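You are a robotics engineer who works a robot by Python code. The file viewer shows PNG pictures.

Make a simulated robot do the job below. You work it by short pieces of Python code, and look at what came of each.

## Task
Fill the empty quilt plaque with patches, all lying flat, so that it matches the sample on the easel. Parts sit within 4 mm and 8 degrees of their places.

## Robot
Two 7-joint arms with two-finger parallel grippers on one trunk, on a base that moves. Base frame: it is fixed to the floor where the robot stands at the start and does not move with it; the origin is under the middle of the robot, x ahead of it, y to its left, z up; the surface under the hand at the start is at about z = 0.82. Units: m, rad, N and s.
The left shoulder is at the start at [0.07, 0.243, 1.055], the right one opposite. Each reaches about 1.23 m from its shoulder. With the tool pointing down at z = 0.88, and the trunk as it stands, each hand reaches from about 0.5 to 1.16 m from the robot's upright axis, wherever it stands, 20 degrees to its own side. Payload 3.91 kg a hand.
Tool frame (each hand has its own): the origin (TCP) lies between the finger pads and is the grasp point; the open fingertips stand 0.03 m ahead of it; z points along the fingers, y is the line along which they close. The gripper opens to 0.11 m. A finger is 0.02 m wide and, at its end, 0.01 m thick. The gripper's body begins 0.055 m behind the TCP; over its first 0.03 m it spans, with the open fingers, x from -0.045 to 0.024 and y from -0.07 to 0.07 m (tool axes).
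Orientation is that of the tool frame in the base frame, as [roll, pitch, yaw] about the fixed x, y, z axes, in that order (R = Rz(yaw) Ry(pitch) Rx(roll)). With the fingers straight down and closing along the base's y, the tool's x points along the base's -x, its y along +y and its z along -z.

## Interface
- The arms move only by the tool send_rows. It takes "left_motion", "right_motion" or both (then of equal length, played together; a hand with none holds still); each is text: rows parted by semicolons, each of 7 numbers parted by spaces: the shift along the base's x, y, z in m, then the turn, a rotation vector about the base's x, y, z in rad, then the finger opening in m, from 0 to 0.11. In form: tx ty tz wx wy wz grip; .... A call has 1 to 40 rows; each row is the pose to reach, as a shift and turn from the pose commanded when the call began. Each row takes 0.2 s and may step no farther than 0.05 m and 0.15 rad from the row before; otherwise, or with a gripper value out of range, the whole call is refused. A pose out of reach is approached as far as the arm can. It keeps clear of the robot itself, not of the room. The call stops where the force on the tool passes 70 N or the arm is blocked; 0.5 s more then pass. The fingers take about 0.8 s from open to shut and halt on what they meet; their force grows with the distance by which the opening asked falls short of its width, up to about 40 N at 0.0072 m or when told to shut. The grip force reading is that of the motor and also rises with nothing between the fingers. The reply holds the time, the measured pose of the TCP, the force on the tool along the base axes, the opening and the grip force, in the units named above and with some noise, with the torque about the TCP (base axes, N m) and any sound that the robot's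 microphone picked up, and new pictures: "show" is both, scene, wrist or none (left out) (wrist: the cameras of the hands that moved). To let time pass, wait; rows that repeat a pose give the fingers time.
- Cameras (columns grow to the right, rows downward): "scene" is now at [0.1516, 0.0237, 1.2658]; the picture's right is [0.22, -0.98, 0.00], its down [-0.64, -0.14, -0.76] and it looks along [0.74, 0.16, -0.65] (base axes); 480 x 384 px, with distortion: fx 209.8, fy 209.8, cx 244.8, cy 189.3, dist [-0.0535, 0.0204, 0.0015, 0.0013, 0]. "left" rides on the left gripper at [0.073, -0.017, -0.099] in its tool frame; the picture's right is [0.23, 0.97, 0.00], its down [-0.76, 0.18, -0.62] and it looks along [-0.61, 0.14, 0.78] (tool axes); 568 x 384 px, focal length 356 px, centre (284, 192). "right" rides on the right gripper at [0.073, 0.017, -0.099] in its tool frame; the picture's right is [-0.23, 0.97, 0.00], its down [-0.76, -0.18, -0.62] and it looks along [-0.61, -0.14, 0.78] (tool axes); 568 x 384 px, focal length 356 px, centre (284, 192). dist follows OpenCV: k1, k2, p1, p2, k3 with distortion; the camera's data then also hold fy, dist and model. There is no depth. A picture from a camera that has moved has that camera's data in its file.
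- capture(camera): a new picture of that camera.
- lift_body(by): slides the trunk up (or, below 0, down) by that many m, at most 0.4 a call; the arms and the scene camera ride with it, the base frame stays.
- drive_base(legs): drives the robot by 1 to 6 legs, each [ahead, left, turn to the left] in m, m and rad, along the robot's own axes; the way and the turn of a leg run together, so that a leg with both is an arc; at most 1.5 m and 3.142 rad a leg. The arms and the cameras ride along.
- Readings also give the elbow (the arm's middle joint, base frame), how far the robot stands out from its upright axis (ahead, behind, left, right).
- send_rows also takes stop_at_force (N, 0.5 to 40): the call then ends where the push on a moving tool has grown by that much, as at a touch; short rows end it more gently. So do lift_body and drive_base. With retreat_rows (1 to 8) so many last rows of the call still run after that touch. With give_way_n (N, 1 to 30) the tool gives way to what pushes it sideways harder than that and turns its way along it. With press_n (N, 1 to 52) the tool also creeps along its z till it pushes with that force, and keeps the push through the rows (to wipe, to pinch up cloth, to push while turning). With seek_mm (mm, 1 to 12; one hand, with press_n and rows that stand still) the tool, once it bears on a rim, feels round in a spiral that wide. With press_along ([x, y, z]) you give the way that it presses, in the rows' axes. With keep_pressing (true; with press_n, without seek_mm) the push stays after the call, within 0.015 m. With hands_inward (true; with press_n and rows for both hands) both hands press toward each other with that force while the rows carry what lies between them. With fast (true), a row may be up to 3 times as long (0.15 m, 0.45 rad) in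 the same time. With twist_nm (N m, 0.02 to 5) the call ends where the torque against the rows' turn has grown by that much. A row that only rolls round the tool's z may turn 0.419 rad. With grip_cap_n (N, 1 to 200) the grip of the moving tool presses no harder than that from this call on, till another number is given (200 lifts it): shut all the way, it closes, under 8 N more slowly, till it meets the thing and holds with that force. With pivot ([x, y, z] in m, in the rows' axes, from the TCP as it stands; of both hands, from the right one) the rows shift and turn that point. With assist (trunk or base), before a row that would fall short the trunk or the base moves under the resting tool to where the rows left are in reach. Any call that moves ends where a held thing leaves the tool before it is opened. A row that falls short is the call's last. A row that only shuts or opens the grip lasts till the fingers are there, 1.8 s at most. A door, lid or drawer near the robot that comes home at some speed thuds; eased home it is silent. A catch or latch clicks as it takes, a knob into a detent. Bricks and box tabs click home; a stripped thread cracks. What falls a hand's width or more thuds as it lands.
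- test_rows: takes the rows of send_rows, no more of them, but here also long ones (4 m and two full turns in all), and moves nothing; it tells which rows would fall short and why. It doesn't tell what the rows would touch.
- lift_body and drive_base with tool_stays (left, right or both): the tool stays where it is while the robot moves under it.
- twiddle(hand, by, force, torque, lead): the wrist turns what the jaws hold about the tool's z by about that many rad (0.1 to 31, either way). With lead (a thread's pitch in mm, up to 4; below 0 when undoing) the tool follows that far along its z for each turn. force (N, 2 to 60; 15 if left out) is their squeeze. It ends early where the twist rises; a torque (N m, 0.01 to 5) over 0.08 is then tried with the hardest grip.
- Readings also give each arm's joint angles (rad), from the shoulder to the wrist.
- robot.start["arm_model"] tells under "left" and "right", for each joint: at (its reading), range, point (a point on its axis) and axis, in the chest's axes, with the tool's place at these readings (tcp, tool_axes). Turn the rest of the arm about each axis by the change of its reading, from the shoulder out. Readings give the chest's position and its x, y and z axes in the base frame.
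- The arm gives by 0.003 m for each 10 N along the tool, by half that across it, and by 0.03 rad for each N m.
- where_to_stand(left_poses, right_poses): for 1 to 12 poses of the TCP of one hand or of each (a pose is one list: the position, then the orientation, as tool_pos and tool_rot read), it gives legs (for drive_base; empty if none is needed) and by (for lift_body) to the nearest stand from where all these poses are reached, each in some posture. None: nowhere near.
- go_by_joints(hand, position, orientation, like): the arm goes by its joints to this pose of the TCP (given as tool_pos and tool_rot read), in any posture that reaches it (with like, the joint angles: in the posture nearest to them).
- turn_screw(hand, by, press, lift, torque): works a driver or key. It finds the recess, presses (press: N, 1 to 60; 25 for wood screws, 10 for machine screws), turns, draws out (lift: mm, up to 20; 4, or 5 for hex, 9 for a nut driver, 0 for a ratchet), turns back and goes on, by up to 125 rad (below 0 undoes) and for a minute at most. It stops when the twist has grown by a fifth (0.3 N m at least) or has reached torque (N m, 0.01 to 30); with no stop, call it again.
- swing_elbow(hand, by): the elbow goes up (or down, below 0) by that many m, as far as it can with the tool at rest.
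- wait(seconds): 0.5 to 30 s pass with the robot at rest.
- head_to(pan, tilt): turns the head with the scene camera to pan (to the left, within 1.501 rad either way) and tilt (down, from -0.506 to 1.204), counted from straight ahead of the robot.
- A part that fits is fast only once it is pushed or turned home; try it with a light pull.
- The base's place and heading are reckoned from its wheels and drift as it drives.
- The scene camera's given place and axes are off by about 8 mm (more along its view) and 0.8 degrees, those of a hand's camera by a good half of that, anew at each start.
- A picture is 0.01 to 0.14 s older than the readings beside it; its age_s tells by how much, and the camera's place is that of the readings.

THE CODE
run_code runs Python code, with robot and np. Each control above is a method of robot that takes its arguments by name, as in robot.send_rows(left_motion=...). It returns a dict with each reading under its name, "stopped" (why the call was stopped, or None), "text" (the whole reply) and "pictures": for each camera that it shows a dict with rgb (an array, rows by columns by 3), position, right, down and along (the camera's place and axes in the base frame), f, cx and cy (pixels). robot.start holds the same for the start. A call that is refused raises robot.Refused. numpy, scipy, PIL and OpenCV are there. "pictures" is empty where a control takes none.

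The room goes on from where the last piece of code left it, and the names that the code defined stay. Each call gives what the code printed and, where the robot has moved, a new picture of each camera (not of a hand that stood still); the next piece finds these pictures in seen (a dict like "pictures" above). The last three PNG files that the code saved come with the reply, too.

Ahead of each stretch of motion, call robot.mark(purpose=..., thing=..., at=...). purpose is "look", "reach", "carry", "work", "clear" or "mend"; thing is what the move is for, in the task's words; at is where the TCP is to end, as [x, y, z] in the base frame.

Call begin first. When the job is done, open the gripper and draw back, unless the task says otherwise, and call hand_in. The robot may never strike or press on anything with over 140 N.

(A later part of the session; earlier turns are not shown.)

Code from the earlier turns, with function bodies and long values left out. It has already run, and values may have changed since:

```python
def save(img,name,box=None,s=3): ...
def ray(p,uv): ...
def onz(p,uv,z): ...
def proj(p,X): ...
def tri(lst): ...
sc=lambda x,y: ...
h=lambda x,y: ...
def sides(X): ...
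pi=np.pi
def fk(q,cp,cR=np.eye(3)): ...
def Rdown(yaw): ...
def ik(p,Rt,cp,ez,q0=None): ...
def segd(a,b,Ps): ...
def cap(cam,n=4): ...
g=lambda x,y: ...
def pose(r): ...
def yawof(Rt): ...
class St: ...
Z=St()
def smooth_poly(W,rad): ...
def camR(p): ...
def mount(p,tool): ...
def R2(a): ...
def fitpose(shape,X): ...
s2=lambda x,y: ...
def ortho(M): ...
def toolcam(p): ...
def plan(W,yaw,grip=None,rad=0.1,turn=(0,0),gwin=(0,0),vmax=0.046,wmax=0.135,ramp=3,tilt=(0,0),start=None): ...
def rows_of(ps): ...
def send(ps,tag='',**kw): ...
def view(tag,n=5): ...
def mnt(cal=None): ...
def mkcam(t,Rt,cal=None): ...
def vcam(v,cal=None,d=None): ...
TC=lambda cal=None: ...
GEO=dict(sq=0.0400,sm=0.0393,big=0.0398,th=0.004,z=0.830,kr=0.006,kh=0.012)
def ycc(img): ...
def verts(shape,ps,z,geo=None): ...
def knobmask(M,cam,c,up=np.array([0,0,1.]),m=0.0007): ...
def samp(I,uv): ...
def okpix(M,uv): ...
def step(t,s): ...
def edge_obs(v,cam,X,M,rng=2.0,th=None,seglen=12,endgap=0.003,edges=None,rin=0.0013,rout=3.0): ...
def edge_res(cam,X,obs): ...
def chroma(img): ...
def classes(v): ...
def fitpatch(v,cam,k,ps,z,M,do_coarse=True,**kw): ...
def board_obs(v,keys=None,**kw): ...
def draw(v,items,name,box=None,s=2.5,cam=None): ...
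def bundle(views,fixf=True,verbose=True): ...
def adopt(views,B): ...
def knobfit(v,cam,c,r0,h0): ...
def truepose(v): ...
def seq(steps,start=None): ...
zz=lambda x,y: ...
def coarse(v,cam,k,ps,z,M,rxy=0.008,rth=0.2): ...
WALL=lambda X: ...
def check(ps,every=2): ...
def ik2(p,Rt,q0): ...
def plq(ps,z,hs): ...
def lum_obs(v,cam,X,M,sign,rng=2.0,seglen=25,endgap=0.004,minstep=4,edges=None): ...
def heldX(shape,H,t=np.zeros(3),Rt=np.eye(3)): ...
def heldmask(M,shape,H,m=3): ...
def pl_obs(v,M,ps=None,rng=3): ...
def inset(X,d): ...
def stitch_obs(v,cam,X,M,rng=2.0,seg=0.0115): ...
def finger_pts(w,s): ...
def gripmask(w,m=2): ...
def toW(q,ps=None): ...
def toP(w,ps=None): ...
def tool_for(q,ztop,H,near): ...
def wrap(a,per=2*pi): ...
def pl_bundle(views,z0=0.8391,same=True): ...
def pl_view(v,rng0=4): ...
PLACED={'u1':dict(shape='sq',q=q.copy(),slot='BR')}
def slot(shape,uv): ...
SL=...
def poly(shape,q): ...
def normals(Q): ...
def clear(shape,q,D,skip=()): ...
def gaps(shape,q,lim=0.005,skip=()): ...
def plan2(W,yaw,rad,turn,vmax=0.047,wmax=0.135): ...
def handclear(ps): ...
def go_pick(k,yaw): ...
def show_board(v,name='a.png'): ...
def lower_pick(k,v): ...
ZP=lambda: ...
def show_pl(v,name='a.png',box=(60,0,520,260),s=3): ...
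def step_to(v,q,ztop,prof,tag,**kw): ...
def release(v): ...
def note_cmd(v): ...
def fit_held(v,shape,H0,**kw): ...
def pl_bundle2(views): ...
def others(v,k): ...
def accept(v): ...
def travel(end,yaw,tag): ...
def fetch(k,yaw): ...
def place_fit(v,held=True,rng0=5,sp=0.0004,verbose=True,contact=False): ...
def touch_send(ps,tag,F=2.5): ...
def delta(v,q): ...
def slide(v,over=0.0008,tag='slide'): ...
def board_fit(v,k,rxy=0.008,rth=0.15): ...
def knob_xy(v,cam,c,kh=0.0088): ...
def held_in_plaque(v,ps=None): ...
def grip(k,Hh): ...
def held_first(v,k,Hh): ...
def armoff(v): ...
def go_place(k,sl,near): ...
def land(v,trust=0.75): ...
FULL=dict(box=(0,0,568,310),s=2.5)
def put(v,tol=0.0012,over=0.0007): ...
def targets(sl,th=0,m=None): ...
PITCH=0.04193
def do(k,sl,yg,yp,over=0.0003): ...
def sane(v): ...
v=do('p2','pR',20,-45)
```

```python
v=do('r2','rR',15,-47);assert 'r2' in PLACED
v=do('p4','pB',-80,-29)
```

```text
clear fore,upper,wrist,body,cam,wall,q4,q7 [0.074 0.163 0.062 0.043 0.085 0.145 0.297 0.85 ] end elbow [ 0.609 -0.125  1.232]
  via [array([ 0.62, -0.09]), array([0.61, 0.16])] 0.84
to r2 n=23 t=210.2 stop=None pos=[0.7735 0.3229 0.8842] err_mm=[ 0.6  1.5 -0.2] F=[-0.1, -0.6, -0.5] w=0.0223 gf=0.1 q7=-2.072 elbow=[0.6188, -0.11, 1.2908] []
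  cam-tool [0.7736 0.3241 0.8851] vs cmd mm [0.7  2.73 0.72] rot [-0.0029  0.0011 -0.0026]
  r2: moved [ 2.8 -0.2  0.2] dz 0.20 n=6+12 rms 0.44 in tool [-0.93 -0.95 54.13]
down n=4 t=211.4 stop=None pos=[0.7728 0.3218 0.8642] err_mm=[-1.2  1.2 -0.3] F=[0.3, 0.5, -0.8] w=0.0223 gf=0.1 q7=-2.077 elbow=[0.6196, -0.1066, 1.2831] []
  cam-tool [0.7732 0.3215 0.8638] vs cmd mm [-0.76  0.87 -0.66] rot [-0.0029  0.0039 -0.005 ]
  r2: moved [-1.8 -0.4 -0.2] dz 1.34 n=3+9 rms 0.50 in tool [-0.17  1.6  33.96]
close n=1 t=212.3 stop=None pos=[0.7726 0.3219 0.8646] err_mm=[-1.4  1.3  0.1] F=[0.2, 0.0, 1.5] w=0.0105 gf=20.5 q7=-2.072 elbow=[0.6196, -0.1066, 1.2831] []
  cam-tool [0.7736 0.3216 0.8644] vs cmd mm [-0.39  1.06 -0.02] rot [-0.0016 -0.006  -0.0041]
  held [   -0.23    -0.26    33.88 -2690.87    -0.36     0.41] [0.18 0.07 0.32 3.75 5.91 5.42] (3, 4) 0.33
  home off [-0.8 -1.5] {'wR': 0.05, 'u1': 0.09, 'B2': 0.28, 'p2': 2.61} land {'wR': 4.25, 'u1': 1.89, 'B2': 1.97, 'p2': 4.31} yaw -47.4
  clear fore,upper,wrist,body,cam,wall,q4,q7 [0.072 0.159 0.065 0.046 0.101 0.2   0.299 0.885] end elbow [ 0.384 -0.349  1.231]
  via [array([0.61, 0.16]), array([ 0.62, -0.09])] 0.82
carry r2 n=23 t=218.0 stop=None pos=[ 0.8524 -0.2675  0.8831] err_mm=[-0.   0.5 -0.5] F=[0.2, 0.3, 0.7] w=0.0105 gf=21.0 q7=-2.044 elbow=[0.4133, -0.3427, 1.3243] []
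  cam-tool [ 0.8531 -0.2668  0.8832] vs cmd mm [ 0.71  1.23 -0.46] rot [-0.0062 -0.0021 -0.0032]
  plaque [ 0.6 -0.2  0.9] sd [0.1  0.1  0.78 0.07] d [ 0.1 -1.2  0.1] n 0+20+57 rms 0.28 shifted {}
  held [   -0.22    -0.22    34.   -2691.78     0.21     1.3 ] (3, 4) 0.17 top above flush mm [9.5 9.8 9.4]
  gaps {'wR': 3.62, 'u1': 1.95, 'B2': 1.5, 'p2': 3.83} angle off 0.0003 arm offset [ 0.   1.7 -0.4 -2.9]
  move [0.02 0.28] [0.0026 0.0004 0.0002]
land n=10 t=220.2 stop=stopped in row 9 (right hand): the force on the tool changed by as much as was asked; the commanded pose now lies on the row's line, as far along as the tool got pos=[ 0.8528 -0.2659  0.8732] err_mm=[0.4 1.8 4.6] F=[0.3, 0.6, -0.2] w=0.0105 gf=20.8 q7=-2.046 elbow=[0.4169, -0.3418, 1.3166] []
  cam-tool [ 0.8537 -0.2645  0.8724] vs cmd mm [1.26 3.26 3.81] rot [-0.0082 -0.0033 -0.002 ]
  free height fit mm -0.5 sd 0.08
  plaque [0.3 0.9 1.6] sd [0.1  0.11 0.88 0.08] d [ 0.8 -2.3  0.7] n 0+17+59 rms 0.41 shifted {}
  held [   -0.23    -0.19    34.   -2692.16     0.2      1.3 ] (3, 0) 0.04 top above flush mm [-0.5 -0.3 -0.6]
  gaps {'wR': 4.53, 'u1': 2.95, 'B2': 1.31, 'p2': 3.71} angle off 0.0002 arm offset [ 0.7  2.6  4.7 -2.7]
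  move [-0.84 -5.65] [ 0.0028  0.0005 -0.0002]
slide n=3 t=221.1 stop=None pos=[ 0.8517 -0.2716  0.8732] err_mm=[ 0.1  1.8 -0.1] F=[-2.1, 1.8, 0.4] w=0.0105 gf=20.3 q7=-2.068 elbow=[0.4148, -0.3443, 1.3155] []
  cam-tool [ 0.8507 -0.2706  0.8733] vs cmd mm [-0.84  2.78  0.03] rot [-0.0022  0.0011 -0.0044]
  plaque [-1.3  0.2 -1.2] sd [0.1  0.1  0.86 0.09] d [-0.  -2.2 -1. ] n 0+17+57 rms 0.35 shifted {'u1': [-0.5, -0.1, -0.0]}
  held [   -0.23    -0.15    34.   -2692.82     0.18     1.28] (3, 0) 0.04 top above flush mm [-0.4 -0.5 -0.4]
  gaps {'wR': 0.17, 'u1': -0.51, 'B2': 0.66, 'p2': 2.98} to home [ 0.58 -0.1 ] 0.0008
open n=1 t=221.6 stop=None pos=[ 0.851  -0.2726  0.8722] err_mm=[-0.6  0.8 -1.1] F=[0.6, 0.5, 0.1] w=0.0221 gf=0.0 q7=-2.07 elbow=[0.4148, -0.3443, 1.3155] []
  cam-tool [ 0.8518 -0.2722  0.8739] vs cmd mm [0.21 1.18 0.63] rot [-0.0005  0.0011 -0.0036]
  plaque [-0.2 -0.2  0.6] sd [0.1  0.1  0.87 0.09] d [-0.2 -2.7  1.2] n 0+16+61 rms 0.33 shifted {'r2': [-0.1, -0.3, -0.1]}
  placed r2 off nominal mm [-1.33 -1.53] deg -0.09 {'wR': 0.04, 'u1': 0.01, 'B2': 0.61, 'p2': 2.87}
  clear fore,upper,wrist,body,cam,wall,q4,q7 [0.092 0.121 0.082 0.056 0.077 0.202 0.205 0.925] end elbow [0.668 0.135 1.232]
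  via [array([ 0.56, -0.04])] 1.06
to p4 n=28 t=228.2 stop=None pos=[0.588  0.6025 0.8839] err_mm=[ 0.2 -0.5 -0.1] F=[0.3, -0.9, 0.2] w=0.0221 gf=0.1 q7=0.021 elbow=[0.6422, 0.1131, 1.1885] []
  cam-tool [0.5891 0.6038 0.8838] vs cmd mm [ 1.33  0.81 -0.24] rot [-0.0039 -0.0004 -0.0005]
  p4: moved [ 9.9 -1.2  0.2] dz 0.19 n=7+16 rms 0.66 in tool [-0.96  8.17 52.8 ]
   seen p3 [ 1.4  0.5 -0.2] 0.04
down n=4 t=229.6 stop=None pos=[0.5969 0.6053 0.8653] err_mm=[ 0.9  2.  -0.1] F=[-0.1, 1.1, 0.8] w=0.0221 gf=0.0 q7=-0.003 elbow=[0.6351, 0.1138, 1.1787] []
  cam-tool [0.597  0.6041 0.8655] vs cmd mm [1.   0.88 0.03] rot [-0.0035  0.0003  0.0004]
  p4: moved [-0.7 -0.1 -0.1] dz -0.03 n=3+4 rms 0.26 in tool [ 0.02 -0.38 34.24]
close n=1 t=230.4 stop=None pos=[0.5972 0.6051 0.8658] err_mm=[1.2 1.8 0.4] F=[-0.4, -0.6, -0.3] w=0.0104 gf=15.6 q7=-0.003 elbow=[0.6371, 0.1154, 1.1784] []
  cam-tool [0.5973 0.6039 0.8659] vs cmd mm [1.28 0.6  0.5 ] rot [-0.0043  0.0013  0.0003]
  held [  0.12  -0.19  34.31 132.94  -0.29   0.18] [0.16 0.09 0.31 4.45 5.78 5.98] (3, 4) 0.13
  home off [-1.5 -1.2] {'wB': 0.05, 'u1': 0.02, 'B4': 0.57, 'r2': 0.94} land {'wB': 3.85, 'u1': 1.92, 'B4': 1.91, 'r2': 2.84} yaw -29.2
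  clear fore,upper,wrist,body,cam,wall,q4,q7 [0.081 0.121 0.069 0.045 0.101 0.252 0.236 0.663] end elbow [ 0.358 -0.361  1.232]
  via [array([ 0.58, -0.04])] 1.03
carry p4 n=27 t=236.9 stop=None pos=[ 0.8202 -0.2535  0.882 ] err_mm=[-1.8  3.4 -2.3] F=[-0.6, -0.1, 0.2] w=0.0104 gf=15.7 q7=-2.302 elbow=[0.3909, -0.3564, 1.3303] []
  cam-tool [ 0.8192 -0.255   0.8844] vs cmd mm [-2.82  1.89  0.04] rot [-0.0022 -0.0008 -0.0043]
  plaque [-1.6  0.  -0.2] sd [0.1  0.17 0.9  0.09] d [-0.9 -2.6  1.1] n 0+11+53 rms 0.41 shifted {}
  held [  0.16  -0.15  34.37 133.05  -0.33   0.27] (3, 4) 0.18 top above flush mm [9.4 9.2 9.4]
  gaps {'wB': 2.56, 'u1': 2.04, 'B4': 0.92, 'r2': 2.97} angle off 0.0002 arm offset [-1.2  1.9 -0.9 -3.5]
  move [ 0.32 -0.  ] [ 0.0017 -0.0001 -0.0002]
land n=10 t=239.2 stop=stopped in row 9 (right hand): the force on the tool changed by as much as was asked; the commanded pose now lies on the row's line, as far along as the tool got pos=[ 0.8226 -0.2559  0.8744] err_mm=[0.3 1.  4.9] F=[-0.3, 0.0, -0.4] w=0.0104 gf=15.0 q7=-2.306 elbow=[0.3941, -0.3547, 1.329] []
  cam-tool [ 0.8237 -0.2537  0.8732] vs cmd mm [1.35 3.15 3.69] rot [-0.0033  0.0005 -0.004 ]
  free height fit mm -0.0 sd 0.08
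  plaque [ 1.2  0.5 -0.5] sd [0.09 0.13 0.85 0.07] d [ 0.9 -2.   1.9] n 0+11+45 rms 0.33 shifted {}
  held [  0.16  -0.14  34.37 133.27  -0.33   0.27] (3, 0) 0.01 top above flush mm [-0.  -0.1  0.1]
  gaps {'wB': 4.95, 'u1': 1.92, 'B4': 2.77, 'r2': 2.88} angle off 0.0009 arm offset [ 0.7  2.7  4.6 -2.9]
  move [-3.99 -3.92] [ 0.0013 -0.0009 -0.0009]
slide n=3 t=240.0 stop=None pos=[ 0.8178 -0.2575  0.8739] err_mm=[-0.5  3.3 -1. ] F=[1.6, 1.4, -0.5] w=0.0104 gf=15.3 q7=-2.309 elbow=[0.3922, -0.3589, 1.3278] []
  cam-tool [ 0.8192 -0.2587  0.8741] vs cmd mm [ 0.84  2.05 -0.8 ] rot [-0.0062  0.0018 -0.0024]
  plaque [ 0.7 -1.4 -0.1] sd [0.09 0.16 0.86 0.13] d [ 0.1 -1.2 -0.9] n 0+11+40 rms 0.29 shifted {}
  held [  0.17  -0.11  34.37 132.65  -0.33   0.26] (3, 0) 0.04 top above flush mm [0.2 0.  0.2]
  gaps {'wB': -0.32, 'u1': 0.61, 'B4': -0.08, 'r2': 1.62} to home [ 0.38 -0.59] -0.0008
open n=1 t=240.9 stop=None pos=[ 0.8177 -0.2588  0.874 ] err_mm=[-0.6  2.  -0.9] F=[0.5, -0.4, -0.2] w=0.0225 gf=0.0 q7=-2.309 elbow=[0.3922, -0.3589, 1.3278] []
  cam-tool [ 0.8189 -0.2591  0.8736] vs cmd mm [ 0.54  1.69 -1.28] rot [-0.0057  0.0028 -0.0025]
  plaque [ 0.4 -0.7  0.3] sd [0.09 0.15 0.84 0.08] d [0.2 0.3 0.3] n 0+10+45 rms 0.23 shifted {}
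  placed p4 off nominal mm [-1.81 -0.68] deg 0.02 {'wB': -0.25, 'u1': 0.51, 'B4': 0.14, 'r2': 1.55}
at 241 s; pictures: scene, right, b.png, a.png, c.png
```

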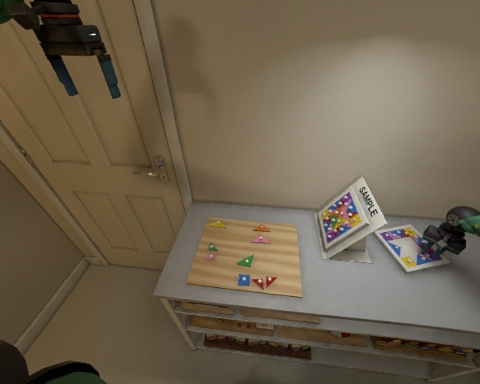

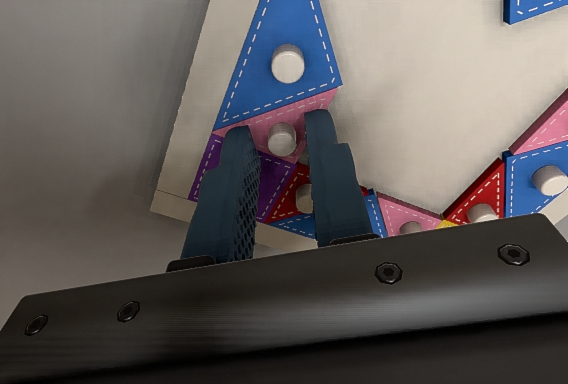

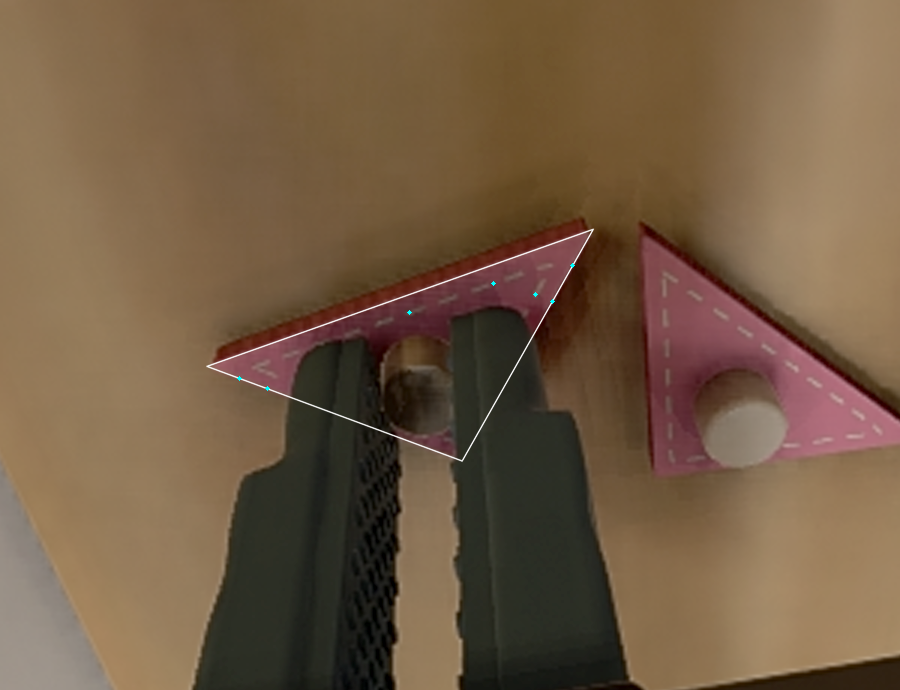

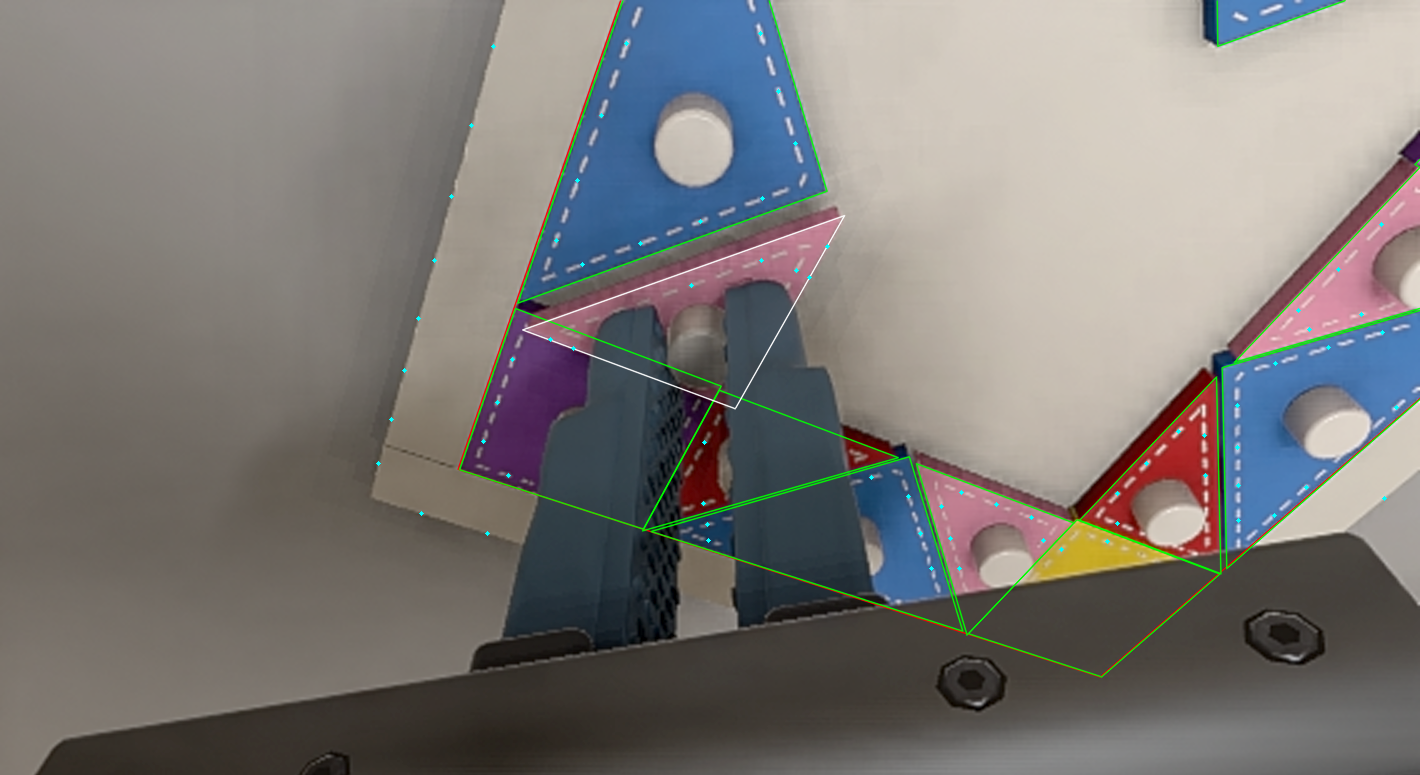

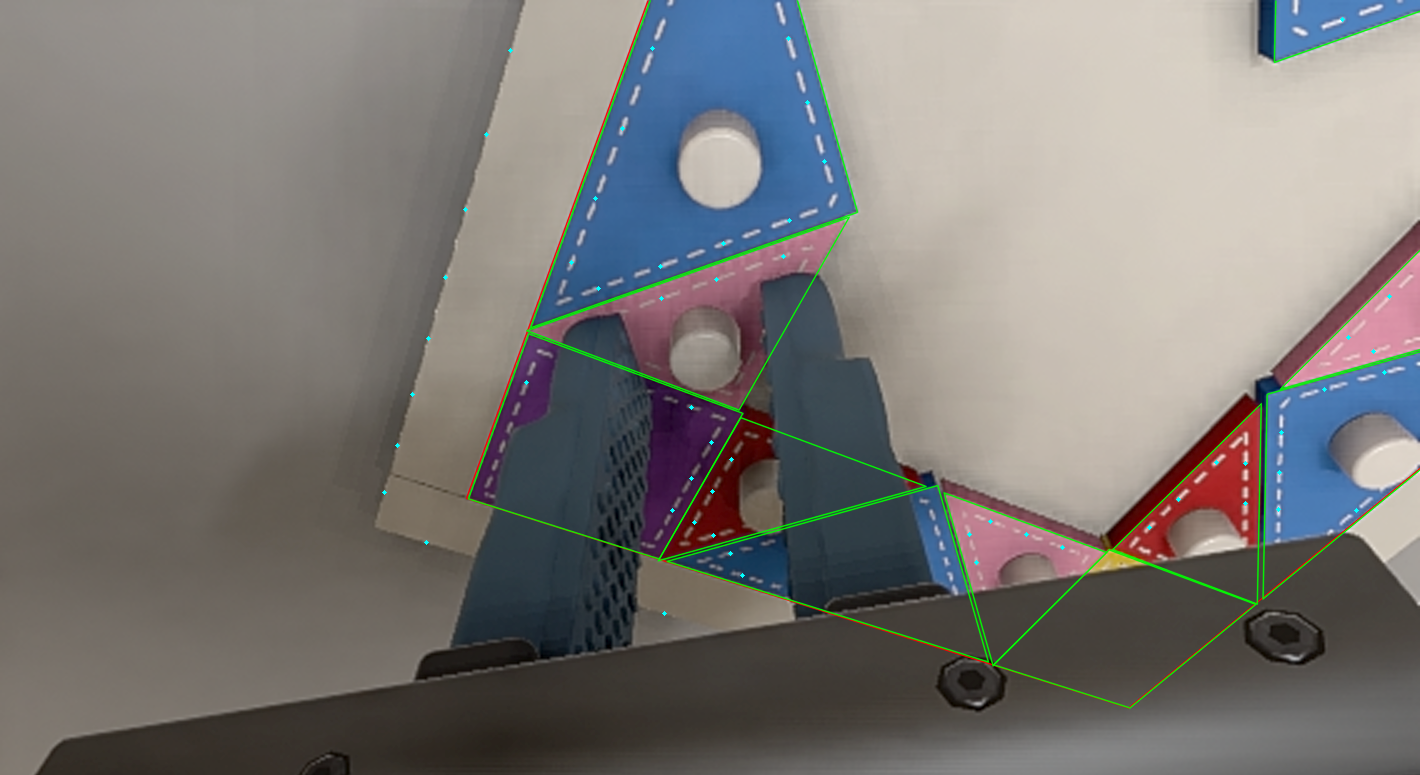

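```python
v=do('r4','rB',-45,-30);assert 'r4' in PLACED
v=do('p3','pL',-50,-34)
```

```text
clear fore,upper,wrist,body,cam,wall,q4,q7 [0.083 0.159 0.071 0.048 0.108 0.256 0.245 0.658] end elbow [ 0.611 -0.12   1.232]
  via [array([ 0.58, -0.04])] 0.77
to r4 n=21 t=246.2 stop=None pos=[0.5943 0.3568 0.8818] err_mm=[-0.9  1.7 -2.4] F=[0.2, 0.4, -0.3] w=0.0225 gf=0.1 q7=-0.679 elbow=[0.5997, -0.1189, 1.2392] []
  cam-tool [0.5957 0.3571 0.8824] vs cmd mm [ 0.44  1.94 -1.76] rot [-0.0058 -0.0015  0.0003]
  r4: moved [ 0.8 -0.8 -0.1] dz 0.25 n=7+20 rms 0.70 in tool [-0.91 -0.06 51.5 ]
down n=4 t=247.4 stop=None pos=[0.5962 0.3544 0.8667] err_mm=[ 0.3  0.2 -0.2] F=[-0.3, 0.6, 0.3] w=0.0225 gf=0.0 q7=-0.686 elbow=[0.5967, -0.1164, 1.2343] []
  cam-tool [0.5957 0.3562 0.8657] vs cmd mm [-0.24  2.   -1.14] rot [-0.0059 -0.0017 -0.0001]
  r4: moved [-1.1  1.  -0. ] dz -0.05 n=5+17 rms 0.66 in tool [ 1.15  0.52 34.5 ]
close n=1 t=248.0 stop=None pos=[0.5964 0.3541 0.8665] err_mm=[ 0.5 -0.1 -0.4] F=[0.6, -0.3, 0.3] w=0.0106 gf=14.9 q7=-0.688 elbow=[0.5967, -0.1164, 1.2343] []
  cam-tool [0.5959 0.3559 0.8655] vs cmd mm [-0.04  1.74 -1.34] rot [-0.0066 -0.0007 -0.    ]
  held [   1.12   -0.39   34.47 1722.68   -0.32   -1.12] [0.16 0.06 0.35 3.2  5.87 5.38] (4, 4) 0.49
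  home off [-1.5  1.4] {'wB': 0.05, 'y1': 0.07, 'B4': 1.32, 'p4': 2.77} land {'wB': 2.85, 'y1': 1.97, 'B4': 1.95, 'p4': 3.41} yaw -30.3
  clear fore,upper,wrist,body,cam,wall,q4,q7 [0.078 0.166 0.067 0.046 0.089 0.267 0.243 0.804] end elbow [ 0.351 -0.364  1.232]
  via [array([ 0.58, -0.04])] 0.72
carry r4 n=20 t=252.9 stop=None pos=[ 0.7976 -0.2039  0.8816] err_mm=[-1.2  0.4 -3.2] F=[0.3, 1.5, -0.3] w=0.0106 gf=14.9 q7=-2.152 elbow=[0.3865, -0.3595, 1.332] []
  cam-tool [ 0.8    -0.2038  0.8819] vs cmd mm [ 1.26  0.53 -2.88] rot [-0.0019 -0.0005 -0.0048]
  plaque [0.5 0.5 0.5] sd [0.06 0.06 0.59 0.09] d [ 1.2 -0.4  0.1] n 0+17+57 rms 0.49 shifted {'B3': [-0.0, -0.3, 0.2], 'p1': [0.0, -0.3, -0.1]}
  held [   1.08   -0.4    34.56 1721.87   -0.23   -0.94] (4, 4) 0.86 top above flush mm [8.8 8.8 8.9]
  gaps {'wB': 2.46, 'y1': 3.7, 'B4': 0.35, 'p4': 1.8} angle off -0.0019 arm offset [ 0.6  0.7 -1.7 -4.5]
  move [0.05 0.39] [0.001  0.0005 0.0015]
land n=10 t=255.3 stop=stopped in row 9 (right hand): the force on the tool changed by as much as was asked; the commanded pose now lies on the row's line, as far along as the tool got pos=[ 0.799  -0.2027  0.8736] err_mm=[0.2 1.3 3.1] F=[-0.7, -0.5, -0.8] w=0.0105 gf=14.6 q7=-2.152 elbow=[0.3923, -0.3554, 1.3311] []
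  cam-tool [ 0.7998 -0.203   0.8724] vs cmd mm [0.99 0.99 1.96] rot [-0.0007 -0.0014 -0.0057]
  free height fit mm -0.5 sd 0.09
  plaque [-0.3 -0.2  1.1] sd [0.05 0.05 0.57 0.09] d [ 1.3 -3.4  1.2] n 0+17+48 rms 0.49 shifted {'u1': [-0.0, -0.3, -0.1], 'p4': [-0.1, -0.4, 0.2]}
  held [   1.08   -0.35   34.51 1720.64   -0.56   -1.71] (4, 0) 0.29 top above flush mm [-0.5 -0.5 -0.4]
  gaps {'wB': 3.46, 'y1': 2.32, 'B4': 1.94, 'p4': 3.45} angle off -0.0033 arm offset [ 0.9  1.8  3.3 -6.2]
  move [-4.3   0.77] [0.0014 0.0006 0.0033]
slide n=3 t=256.1 stop=None pos=[ 0.7949 -0.2008  0.873 ] err_mm=[ 0.4  2.4 -3.1] F=[1.4, -1.3, 0.2] w=0.0105 gf=15.3 q7=-2.152 elbow=[0.388, -0.358, 1.3297] []
  cam-tool [ 0.7957 -0.2025  0.8738] vs cmd mm [ 1.19  0.7  -2.29] rot [-0.0037 -0.0028 -0.0009]
  plaque [ 0.1 -0.5  0. ] sd [0.05 0.05 0.55 0.09] d [ 0. -3.  1.] n 0+17+48 rms 0.45 shifted {'p4': [-0.1, -0.3, 0.2]}
  held [   1.1    -0.34   34.45 1719.55   -0.94   -2.6 ] (4, 0) 0.35 top above flush mm [-0.4 -0.5 -0.2]
  gaps {'wB': -0.32, 'y1': -0.06, 'B4': 1.11, 'p4': 2.9} to home [ 0.32 -0.02] -0.0044
open n=1 t=257.0 stop=None pos=[ 0.7947 -0.2006  0.8727] err_mm=[ 0.2  2.6 -3.4] F=[-1.4, 0.3, -0.7] w=0.0226 gf=0.0 q7=-2.152 elbow=[0.388, -0.358, 1.3297] []
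  cam-tool [ 0.7955 -0.2022  0.8736] vs cmd mm [ 0.98  0.99 -2.45] rot [-0.0038 -0.0017 -0.0008]
  plaque [ 0.2 -0.2  0. ] sd [0.05 0.06 0.56 0.08] d [-0.1 -1.2 -0.2] n 0+17+48 rms 0.29 shifted {}
  placed r4 off nominal mm [-1.92  1.43] deg -0.02 {'wB': -0.36, 'y1': 0.08, 'B4': 1.2, 'p4': 2.89}
  clear fore,upper,wrist,body,cam,wall,q4,q7 [0.078 0.121 0.067 0.046 0.093 0.272 0.259 0.803] end elbow [0.668 0.12  1.232]
  via [array([ 0.58, -0.04])] 0.95
to p3 n=25 t=263.2 stop=None pos=[0.6418 0.5959 0.8818] err_mm=[-0.2  1.8 -3.1] F=[-0.9, 0.6, -0.7] w=0.0226 gf=0.1 q7=-0.592 elbow=[0.6433, 0.1077, 1.21] []
  cam-tool [0.6417 0.5972 0.8818] vs cmd mm [-0.27  3.12 -3.02] rot [-0.0054  0.0004 -0.0024]
  p3: moved [ 0.1  1.3 -0.1] dz 0.22 n=6+8 rms 0.33 in tool [-0.28  0.74 50.88]
   seen bs [ 1.1  1.4 -0. ] 0.19
down n=4 t=264.4 stop=None pos=[0.6425 0.5961 0.865 ] err_mm=[-0.2  2.  -3.2] F=[0.3, 0.7, -0.1] w=0.0226 gf=0.1 q7=-0.602 elbow=[0.6474, 0.1108, 1.1993] []
  cam-tool [0.6432 0.5967 0.867 ] vs cmd mm [ 0.52  2.6  -1.21] rot [-0.007  -0.0003 -0.0018]
  p3: moved [ 0.6 -0.4 -0.1] dz -1.10 n=5+7 rms 1.42 in tool [ 0.43  0.05 34.69]
close n=1 t=265.4 stop=None pos=[0.6426 0.5958 0.8655] err_mm=[-0.1  1.7 -2.7] F=[0.1, 0.7, 0.1] w=0.0101 gf=21.4 q7=-0.597 elbow=[0.6413, 0.1131, 1.2] []
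  cam-tool [0.6428 0.5966 0.8665] vs cmd mm [ 0.1   2.55 -1.67] rot [-0.0066 -0.0052 -0.0017]
  held [    0.74    -0.27    34.69 -1362.61     0.01    -0.02] [0.16 0.08 0.4  4.73 6.   6.  ] (3, 0) 0.05
  home off [-1.3  1.5] {'wL': 0.05, 'y1': 0.1, 'B3': 1.1, 'r4': 1.25} land {'wL': 3.15, 'y1': 2.0, 'B3': 1.95, 'r4': 3.15} yaw -33.6
  clear fore,upper,wrist,body,cam,wall,q4,q7 [0.076 0.121 0.066 0.048 0.068 0.248 0.23  0.909] end elbow [ 0.372 -0.355  1.232]
  via [array([ 0.56, -0.04])] 0.96
carry p3 n=25 t=271.3 stop=None pos=[ 0.8103 -0.171   0.8835] err_mm=[-0.5  2.1 -2. ] F=[0.3, 0.1, -0.6] w=0.0101 gf=21.3 q7=-2.051 elbow=[0.4052, -0.3498, 1.3287] []
  cam-tool [ 0.8107 -0.1719  0.8834] vs cmd mm [-0.09  1.2  -2.08] rot [-0.0016  0.0012  0.0017]
  plaque [-0.8  0.5  1.2] sd [0.06 0.04 0.45 0.06] d [ 0.4 -3.6 -0.6] n 0+26+79 rms 0.42 shifted {}
  held [    0.79    -0.22    34.7  -1362.15     0.01    -0.02] (3, 0) 0.01 top above flush mm [9.5 9.4 9.3]
  gaps {'wL': 3.84, 'y1': 1.45, 'B3': 2.54, 'r4': 2.81} angle off 0.0054 arm offset [ 0.4  1.5 -1.7  0.7]
  move [0.02 0.06] [ 0.0021 -0.0002 -0.0035]
land n=10 t=273.3 stop=stopped in row 7 (right hand): the force on the tool changed by as much as was asked; the commanded pose now lies on the row's line, as far along as the tool got pos=[ 0.8109 -0.1716  0.8732] err_mm=[0.1 1.4 2.6] F=[-0.9, -0.1, 0.3] w=0.0101 gf=21.5 q7=-2.044 elbow=[0.4089, -0.3469, 1.3275] []
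  cam-tool [ 0.8119 -0.1712  0.8725] vs cmd mm [1.08 1.81 1.94] rot [-0.0041  0.0004 -0.0063]
  free height fit mm 0.0 sd 0.05
  plaque [ 0.1  0.1 -1.8] sd [0.05 0.03 0.43 0.05] d [ 1.9 -3.   1.3] n 0+26+71 rms 0.40 shifted {}
  held [    0.81    -0.21    34.7  -1360.65     0.02    -0.04] (3, 0) 0.04 top above flush mm [ 0.1 -0.  -0.1]
  gaps {'wL': 3.16, 'y1': 2.32, 'B3': 1.68, 'r4': 3.45} angle off -0.002 arm offset [ 0.8  2.1  3.8 -4.7]
  move [-3.51  2.13] [ 0.0021 -0.0006  0.002 ]
slide n=3 t=274.1 stop=None pos=[ 0.8068 -0.1685  0.8741] err_mm=[-0.5  2.4 -0.8] F=[2.4, -1.2, -0.1] w=0.0101 gf=21.6 q7=-2.033 elbow=[0.4054, -0.3499, 1.3266] []
  cam-tool [ 0.8068 -0.1691  0.8751] vs cmd mm [-0.5   1.83  0.19] rot [-0.0057  0.0009 -0.0062]
  plaque [-1.6  0.4  0.9] sd [0.06 0.03 0.43 0.08] d [-0.7 -3.5  0.1] n 0+27+64 rms 0.37 shifted {}
  held [    0.82    -0.19    34.7  -1359.97     0.02    -0.05] (3, 0) 0.02 top above flush mm [ 0.1  0.  -0.1]
  gaps {'wL': 0.04, 'y1': 0.06, 'B3': 1.09, 'r4': 1.2} to home [0.03 0.01] 0.0014
open n=1 t=274.6 stop=None pos=[ 0.806  -0.1696  0.8732] err_mm=[-1.3  1.3 -1.7] F=[0.0, 0.3, 0.2] w=0.0221 gf=0.2 q7=-2.033 elbow=[0.4057, -0.3502, 1.3292] []
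  cam-tool [ 0.8065 -0.1687  0.8738] vs cmd mm [-0.78  2.17 -1.06] rot [-0.0077  0.0002 -0.0073]
  plaque [ 0.1  0.6 -0.7] sd [0.05 0.03 0.42 0.07] d [ 0.4 -1.5  0.1] n 0+27+62 rms 0.35 shifted {'p3': [-0.0, 0.5, 0.1]}
  placed p3 off nominal mm [-1.33  2.03] deg 0.07 {'wL': -0.46, 'y1': 0.02, 'B3': 0.73, 'r4': 1.22}
at 275 s; pictures: scene, right, b.png, a.png, c.png
```

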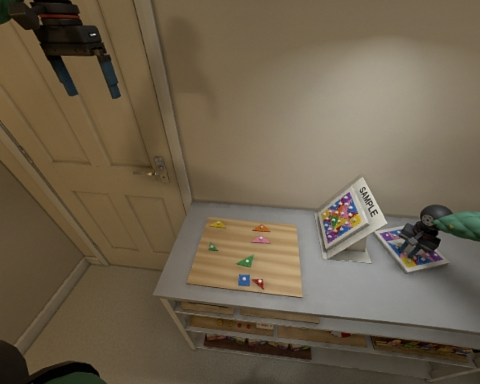

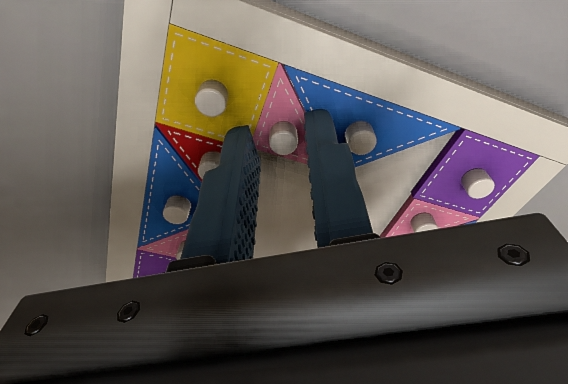

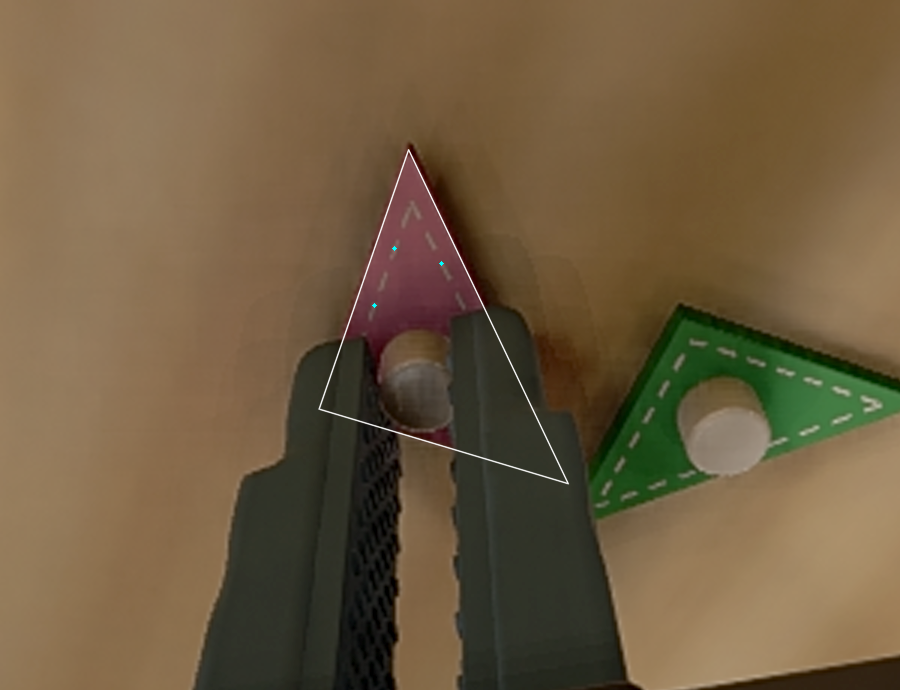

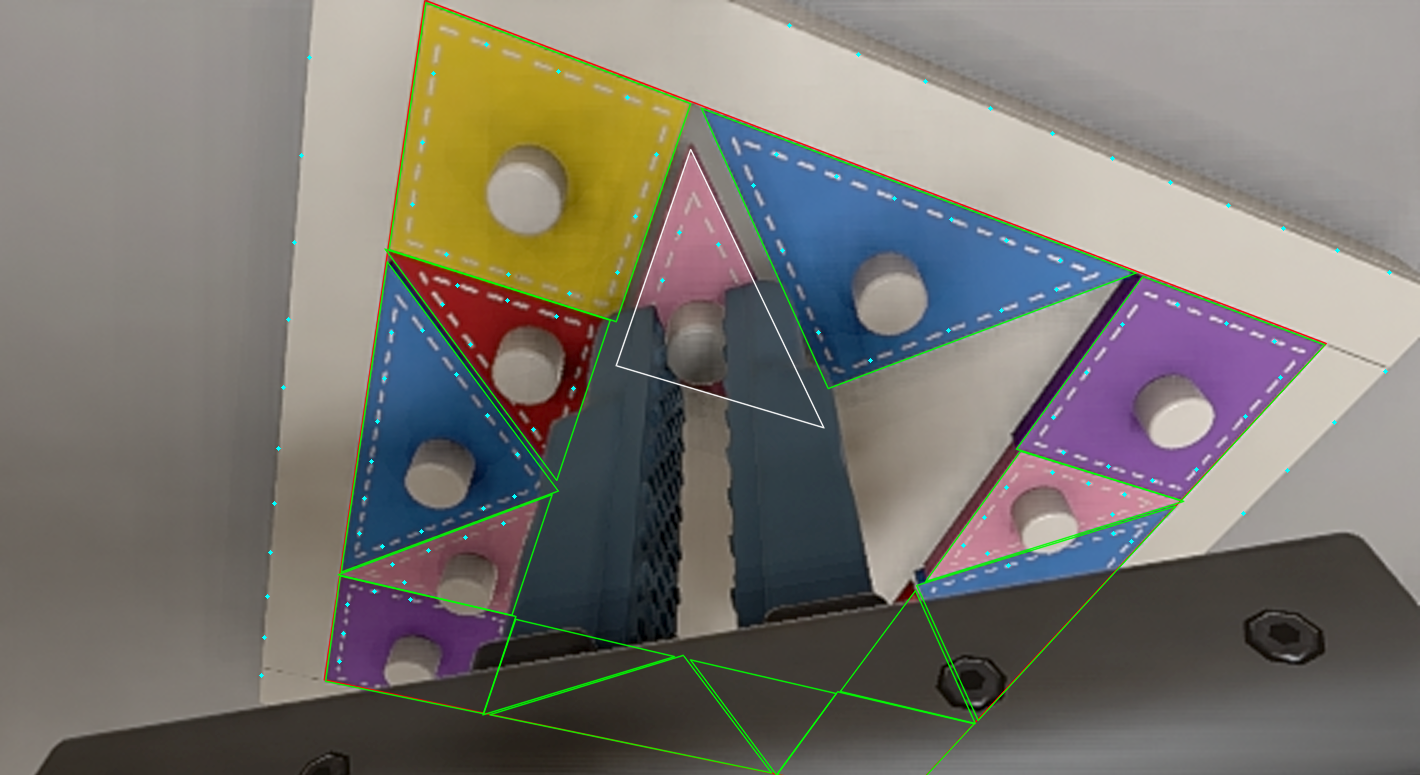

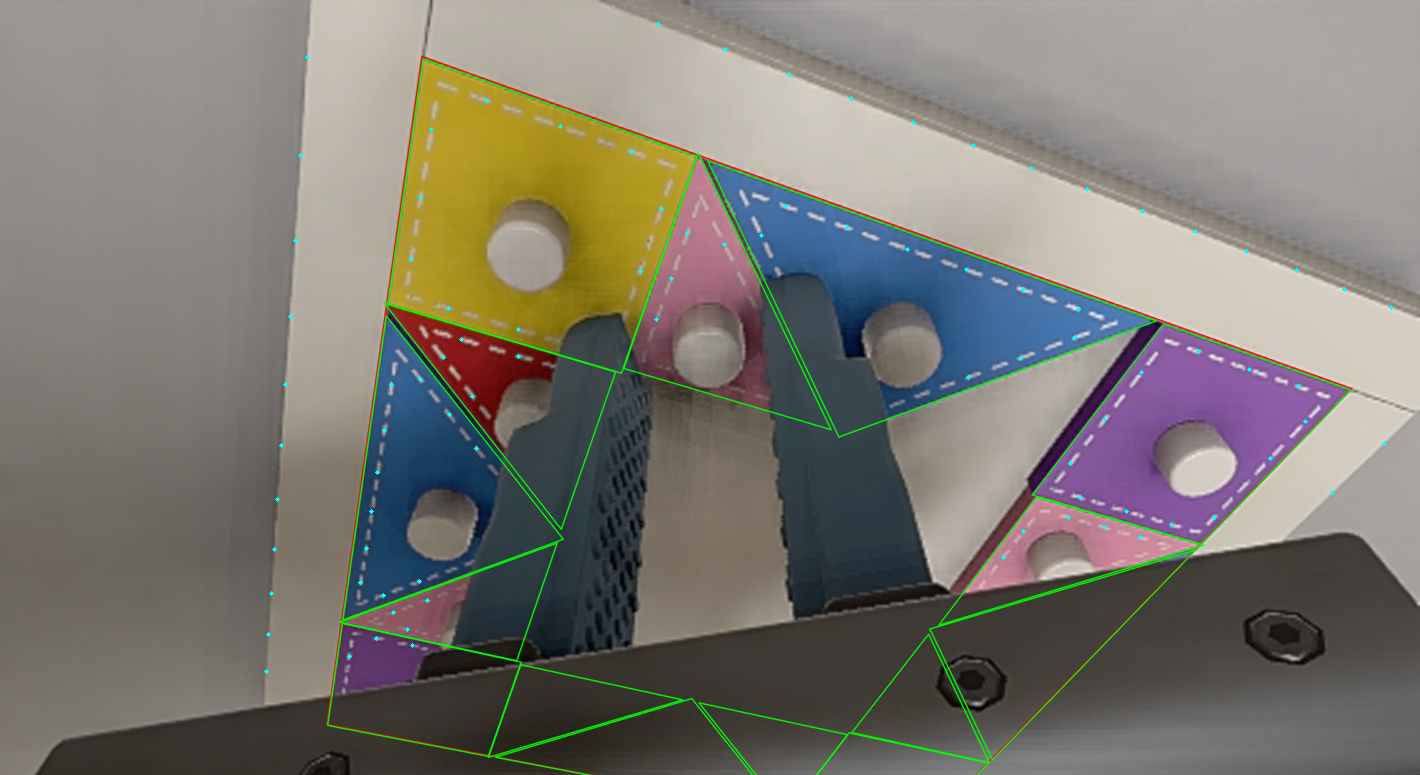

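```python
v=do('r3','rL',-38,-30);assert 'r3' in PLACED
for k,pc in PLACED.items():print(k,pc['slot'],np.round((pc['q'][:2]-SL[pc['slot']]['q'][:2])*1e3,1),np.degrees(wrap(pc['q'][2]-SL[pc['slot']]['q'][2],pi/2)).round(1))
```

```text
clear fore,upper,wrist,body,cam,wall,q4,q7 [0.082 0.135 0.071 0.05  0.071 0.251 0.252 0.915] end elbow [ 0.628 -0.084  1.232]
  via [array([ 0.6 , -0.09])] 0.74
to r3 n=21 t=279.8 stop=None pos=[0.581  0.3903 0.8845] err_mm=[ 0.4  1.4 -1.3] F=[0.5, 0.0, -0.7] w=0.0221 gf=0.0 q7=-0.749 elbow=[0.6125, -0.089, 1.2346] []
  cam-tool [0.5817 0.3903 0.8854] vs cmd mm [ 1.12  1.33 -0.41] rot [-0.0065 -0.0023  0.0013]
  r3: moved [ 0.8 -0.2 -0.1] dz -0.25 n=7+16 rms 0.49 in tool [ 1.    0.71 53.95]
   seen G [ 0.7 -0.5 -0.1] 0.03
down n=4 t=281.1 stop=None pos=[0.5801 0.3909 0.8651] err_mm=[-0.3  1.1 -0.9] F=[1.2, 0.2, 0.0] w=0.0221 gf=0.1 q7=-0.75 elbow=[0.6148, -0.0811, 1.223] []
  cam-tool [0.5812 0.3915 0.8668] vs cmd mm [0.83 1.73 0.72] rot [-0.0075 -0.0047  0.0039]
  r3: moved [0.5 0.6 0.1] dz -0.48 n=3+7 rms 0.83 in tool [-0.17  0.72 35.09]
close n=1 t=281.9 stop=None pos=[0.5803 0.3901 0.8645] err_mm=[-0.1  0.3 -1.5] F=[0.1, -0.4, 0.1] w=0.0105 gf=20.1 q7=-0.749 elbow=[0.6095, -0.085, 1.2222] []
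  cam-tool [0.5811 0.3914 0.8657] vs cmd mm [ 0.73  1.67 -0.35] rot [-0.0015 -0.0002 -0.0057]
  held [  0.38  -0.29  34.59 160.4    2.98  -0.46] [0.2  0.09 0.4  4.75 6.29 5.99] (3, 5) 0.53
  home off [1.2 1.5] {'wL': 0.05, 'u2': 0.04, 'B3': 0.99, 'p1': 1.27, 'p3': 3.26} land {'wL': 3.35, 'u2': 1.95, 'B3': 1.98, 'p1': 3.17, 'p3': 4.25} yaw -30.8
  clear fore,upper,wrist,body,cam,wall,q4,q7 [0.078 0.139 0.066 0.051 0.052 0.195 0.231 0.85 ] end elbow [ 0.423 -0.327  1.232]
  via [array([ 0.58, -0.09])] 0.8
carry r3 n=22 t=287.1 stop=None pos=[ 0.8631 -0.1484  0.8838] err_mm=[-0.6  1.6 -1.9] F=[0.5, -0.3, 0.1] w=0.0104 gf=20.1 q7=-2.112 elbow=[0.4522, -0.3159, 1.3235] []
  cam-tool [ 0.863  -0.1464  0.8843] vs cmd mm [-0.71  3.53 -1.45] rot [-0.0049 -0.0002 -0.0051]
  plaque [-0.1  0.9  1.4] sd [0.1  0.05 0.72 0.08] d [ 0.4 -1.3 -0.4] n 0+19+100 rms 0.41 shifted {}
  held [  0.43  -0.33  34.51 159.33   3.96  -0.67] (3, 5) 0.4 top above flush mm [10.5 10.1 10.7]
  gaps {'wL': 2.52, 'u2': 2.3, 'B3': 0.99, 'p1': 3.63, 'p3': 3.25} angle off -0.0029 arm offset [-0.1  2.9 -1.1 -6.2]
  move [ 0.27 -0.16] [ 0.004  -0.0004  0.0022]
land n=10 t=289.4 stop=stopped in row 9 (right hand): the force on the tool changed by as much as was asked; the commanded pose now lies on the row's line, as far along as the tool got pos=[ 0.8634 -0.1471  0.8733] err_mm=[-0.6  3.   3.5] F=[0.3, -0.6, 0.5] w=0.0104 gf=19.5 q7=-2.133 elbow=[0.4566, -0.3156, 1.3191] []
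  cam-tool [ 0.8638 -0.1478  0.8735] vs cmd mm [-0.16  2.3   3.69] rot [-0.0006  0.0017 -0.    ]
  free height fit mm -0.5 sd 0.08
  plaque [ 0.1 -0.1  0.1] sd [0.09 0.04 0.67 0.08] d [ 0.3 -1.6  1.5] n 0+17+87 rms 0.33 shifted {}
  held [  0.47  -0.27  34.52 153.44   3.87  -0.68] (3, 0) 0.15 top above flush mm [-0.5 -0.5 -0.3]
  gaps {'wL': 3.03, 'u2': 2.15, 'B3': 1.65, 'p1': 3.29, 'p3': 3.96} angle off -0.0007 arm offset [ 0.1  2.4  4.  -0.3]
  move [0.64 3.82] [ 0.0008 -0.0017  0.0007]
slide n=3 t=290.0 stop=None pos=[ 0.8646 -0.1455  0.8731] err_mm=[-0.   0.8 -2. ] F=[0.0, 0.6, 0.3] w=0.0104 gf=20.1 q7=-2.128 elbow=[0.4546, -0.3136, 1.3197] []
  cam-tool [ 0.8653 -0.1447  0.8735] vs cmd mm [ 0.67  1.6  -1.58] rot [-0.0035  0.005  -0.0001]
  plaque [1.1 0.5 0.8] sd [0.09 0.04 0.68 0.08] d [ 0.3  0.8 -0.7] n 0+17+83 rms 0.32 shifted {}
  held [  0.47  -0.25  34.52 152.57   3.87  -0.68] (3, 0) 0.03 top above flush mm [-0.5 -0.5 -0.3]
  gaps {'wL': 0.91, 'u2': 0.56, 'B3': 1.18, 'p1': 1.76, 'p3': 3.54} to home [0.53 0.84] 0.0017
open n=1 t=290.8 stop=None pos=[ 0.8647 -0.1453  0.8733] err_mm=[ 0.1  1.  -1.8] F=[-0.1, -0.2, -0.4] w=0.0223 gf=0.0 q7=-2.126 elbow=[0.4558, -0.3155, 1.3195] []
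  cam-tool [ 0.8642 -0.1447  0.8741] vs cmd mm [-0.45  1.57 -0.98] rot [ 0.0003 -0.004  -0.0002]
  plaque [-0.3 -0.5  0. ] sd [0.1  0.04 0.7  0.07] d [-0.5 -0.9  1.3] n 0+17+87 rms 0.29 shifted {}
  placed r3 off nominal mm [0.58 0.75] deg -0.08 {'wL': 0.82, 'u2': 0.63, 'B3': 1.13, 'p1': 1.82, 'p3': 3.45}
u1 BR [-1.  -0.5] 0.0
u2 TL [0.7 0.8] 0.1
y2 TR [ 0.7 -0.5] 0.0
y1 BL [-1.  1.] -0.0
B1 bT [0.6 0.2] 0.1
B4 bB [-1.1 -0.4] -0.1
B3 bL [-0.1  0.9] -0.0
B2 bR [-0.3 -0.5] -0.1
p1 pT [1.8 1.3] 0.3
r1 rT [ 1.2 -1. ] -0.1
p2 pR [ 1.4 -1.5] 0.3
r2 rR [-1.6 -1.7] -0.1
p4 pB [-2.2 -1. ] -0.1
r4 rB [-2.1  1.5] -0.0
p3 pL [-1.5  2.1] -0.0
r3 rL [0.6 0.8] -0.1
at 291 s; pictures: scene, right, b.png, a.png, c.png
```

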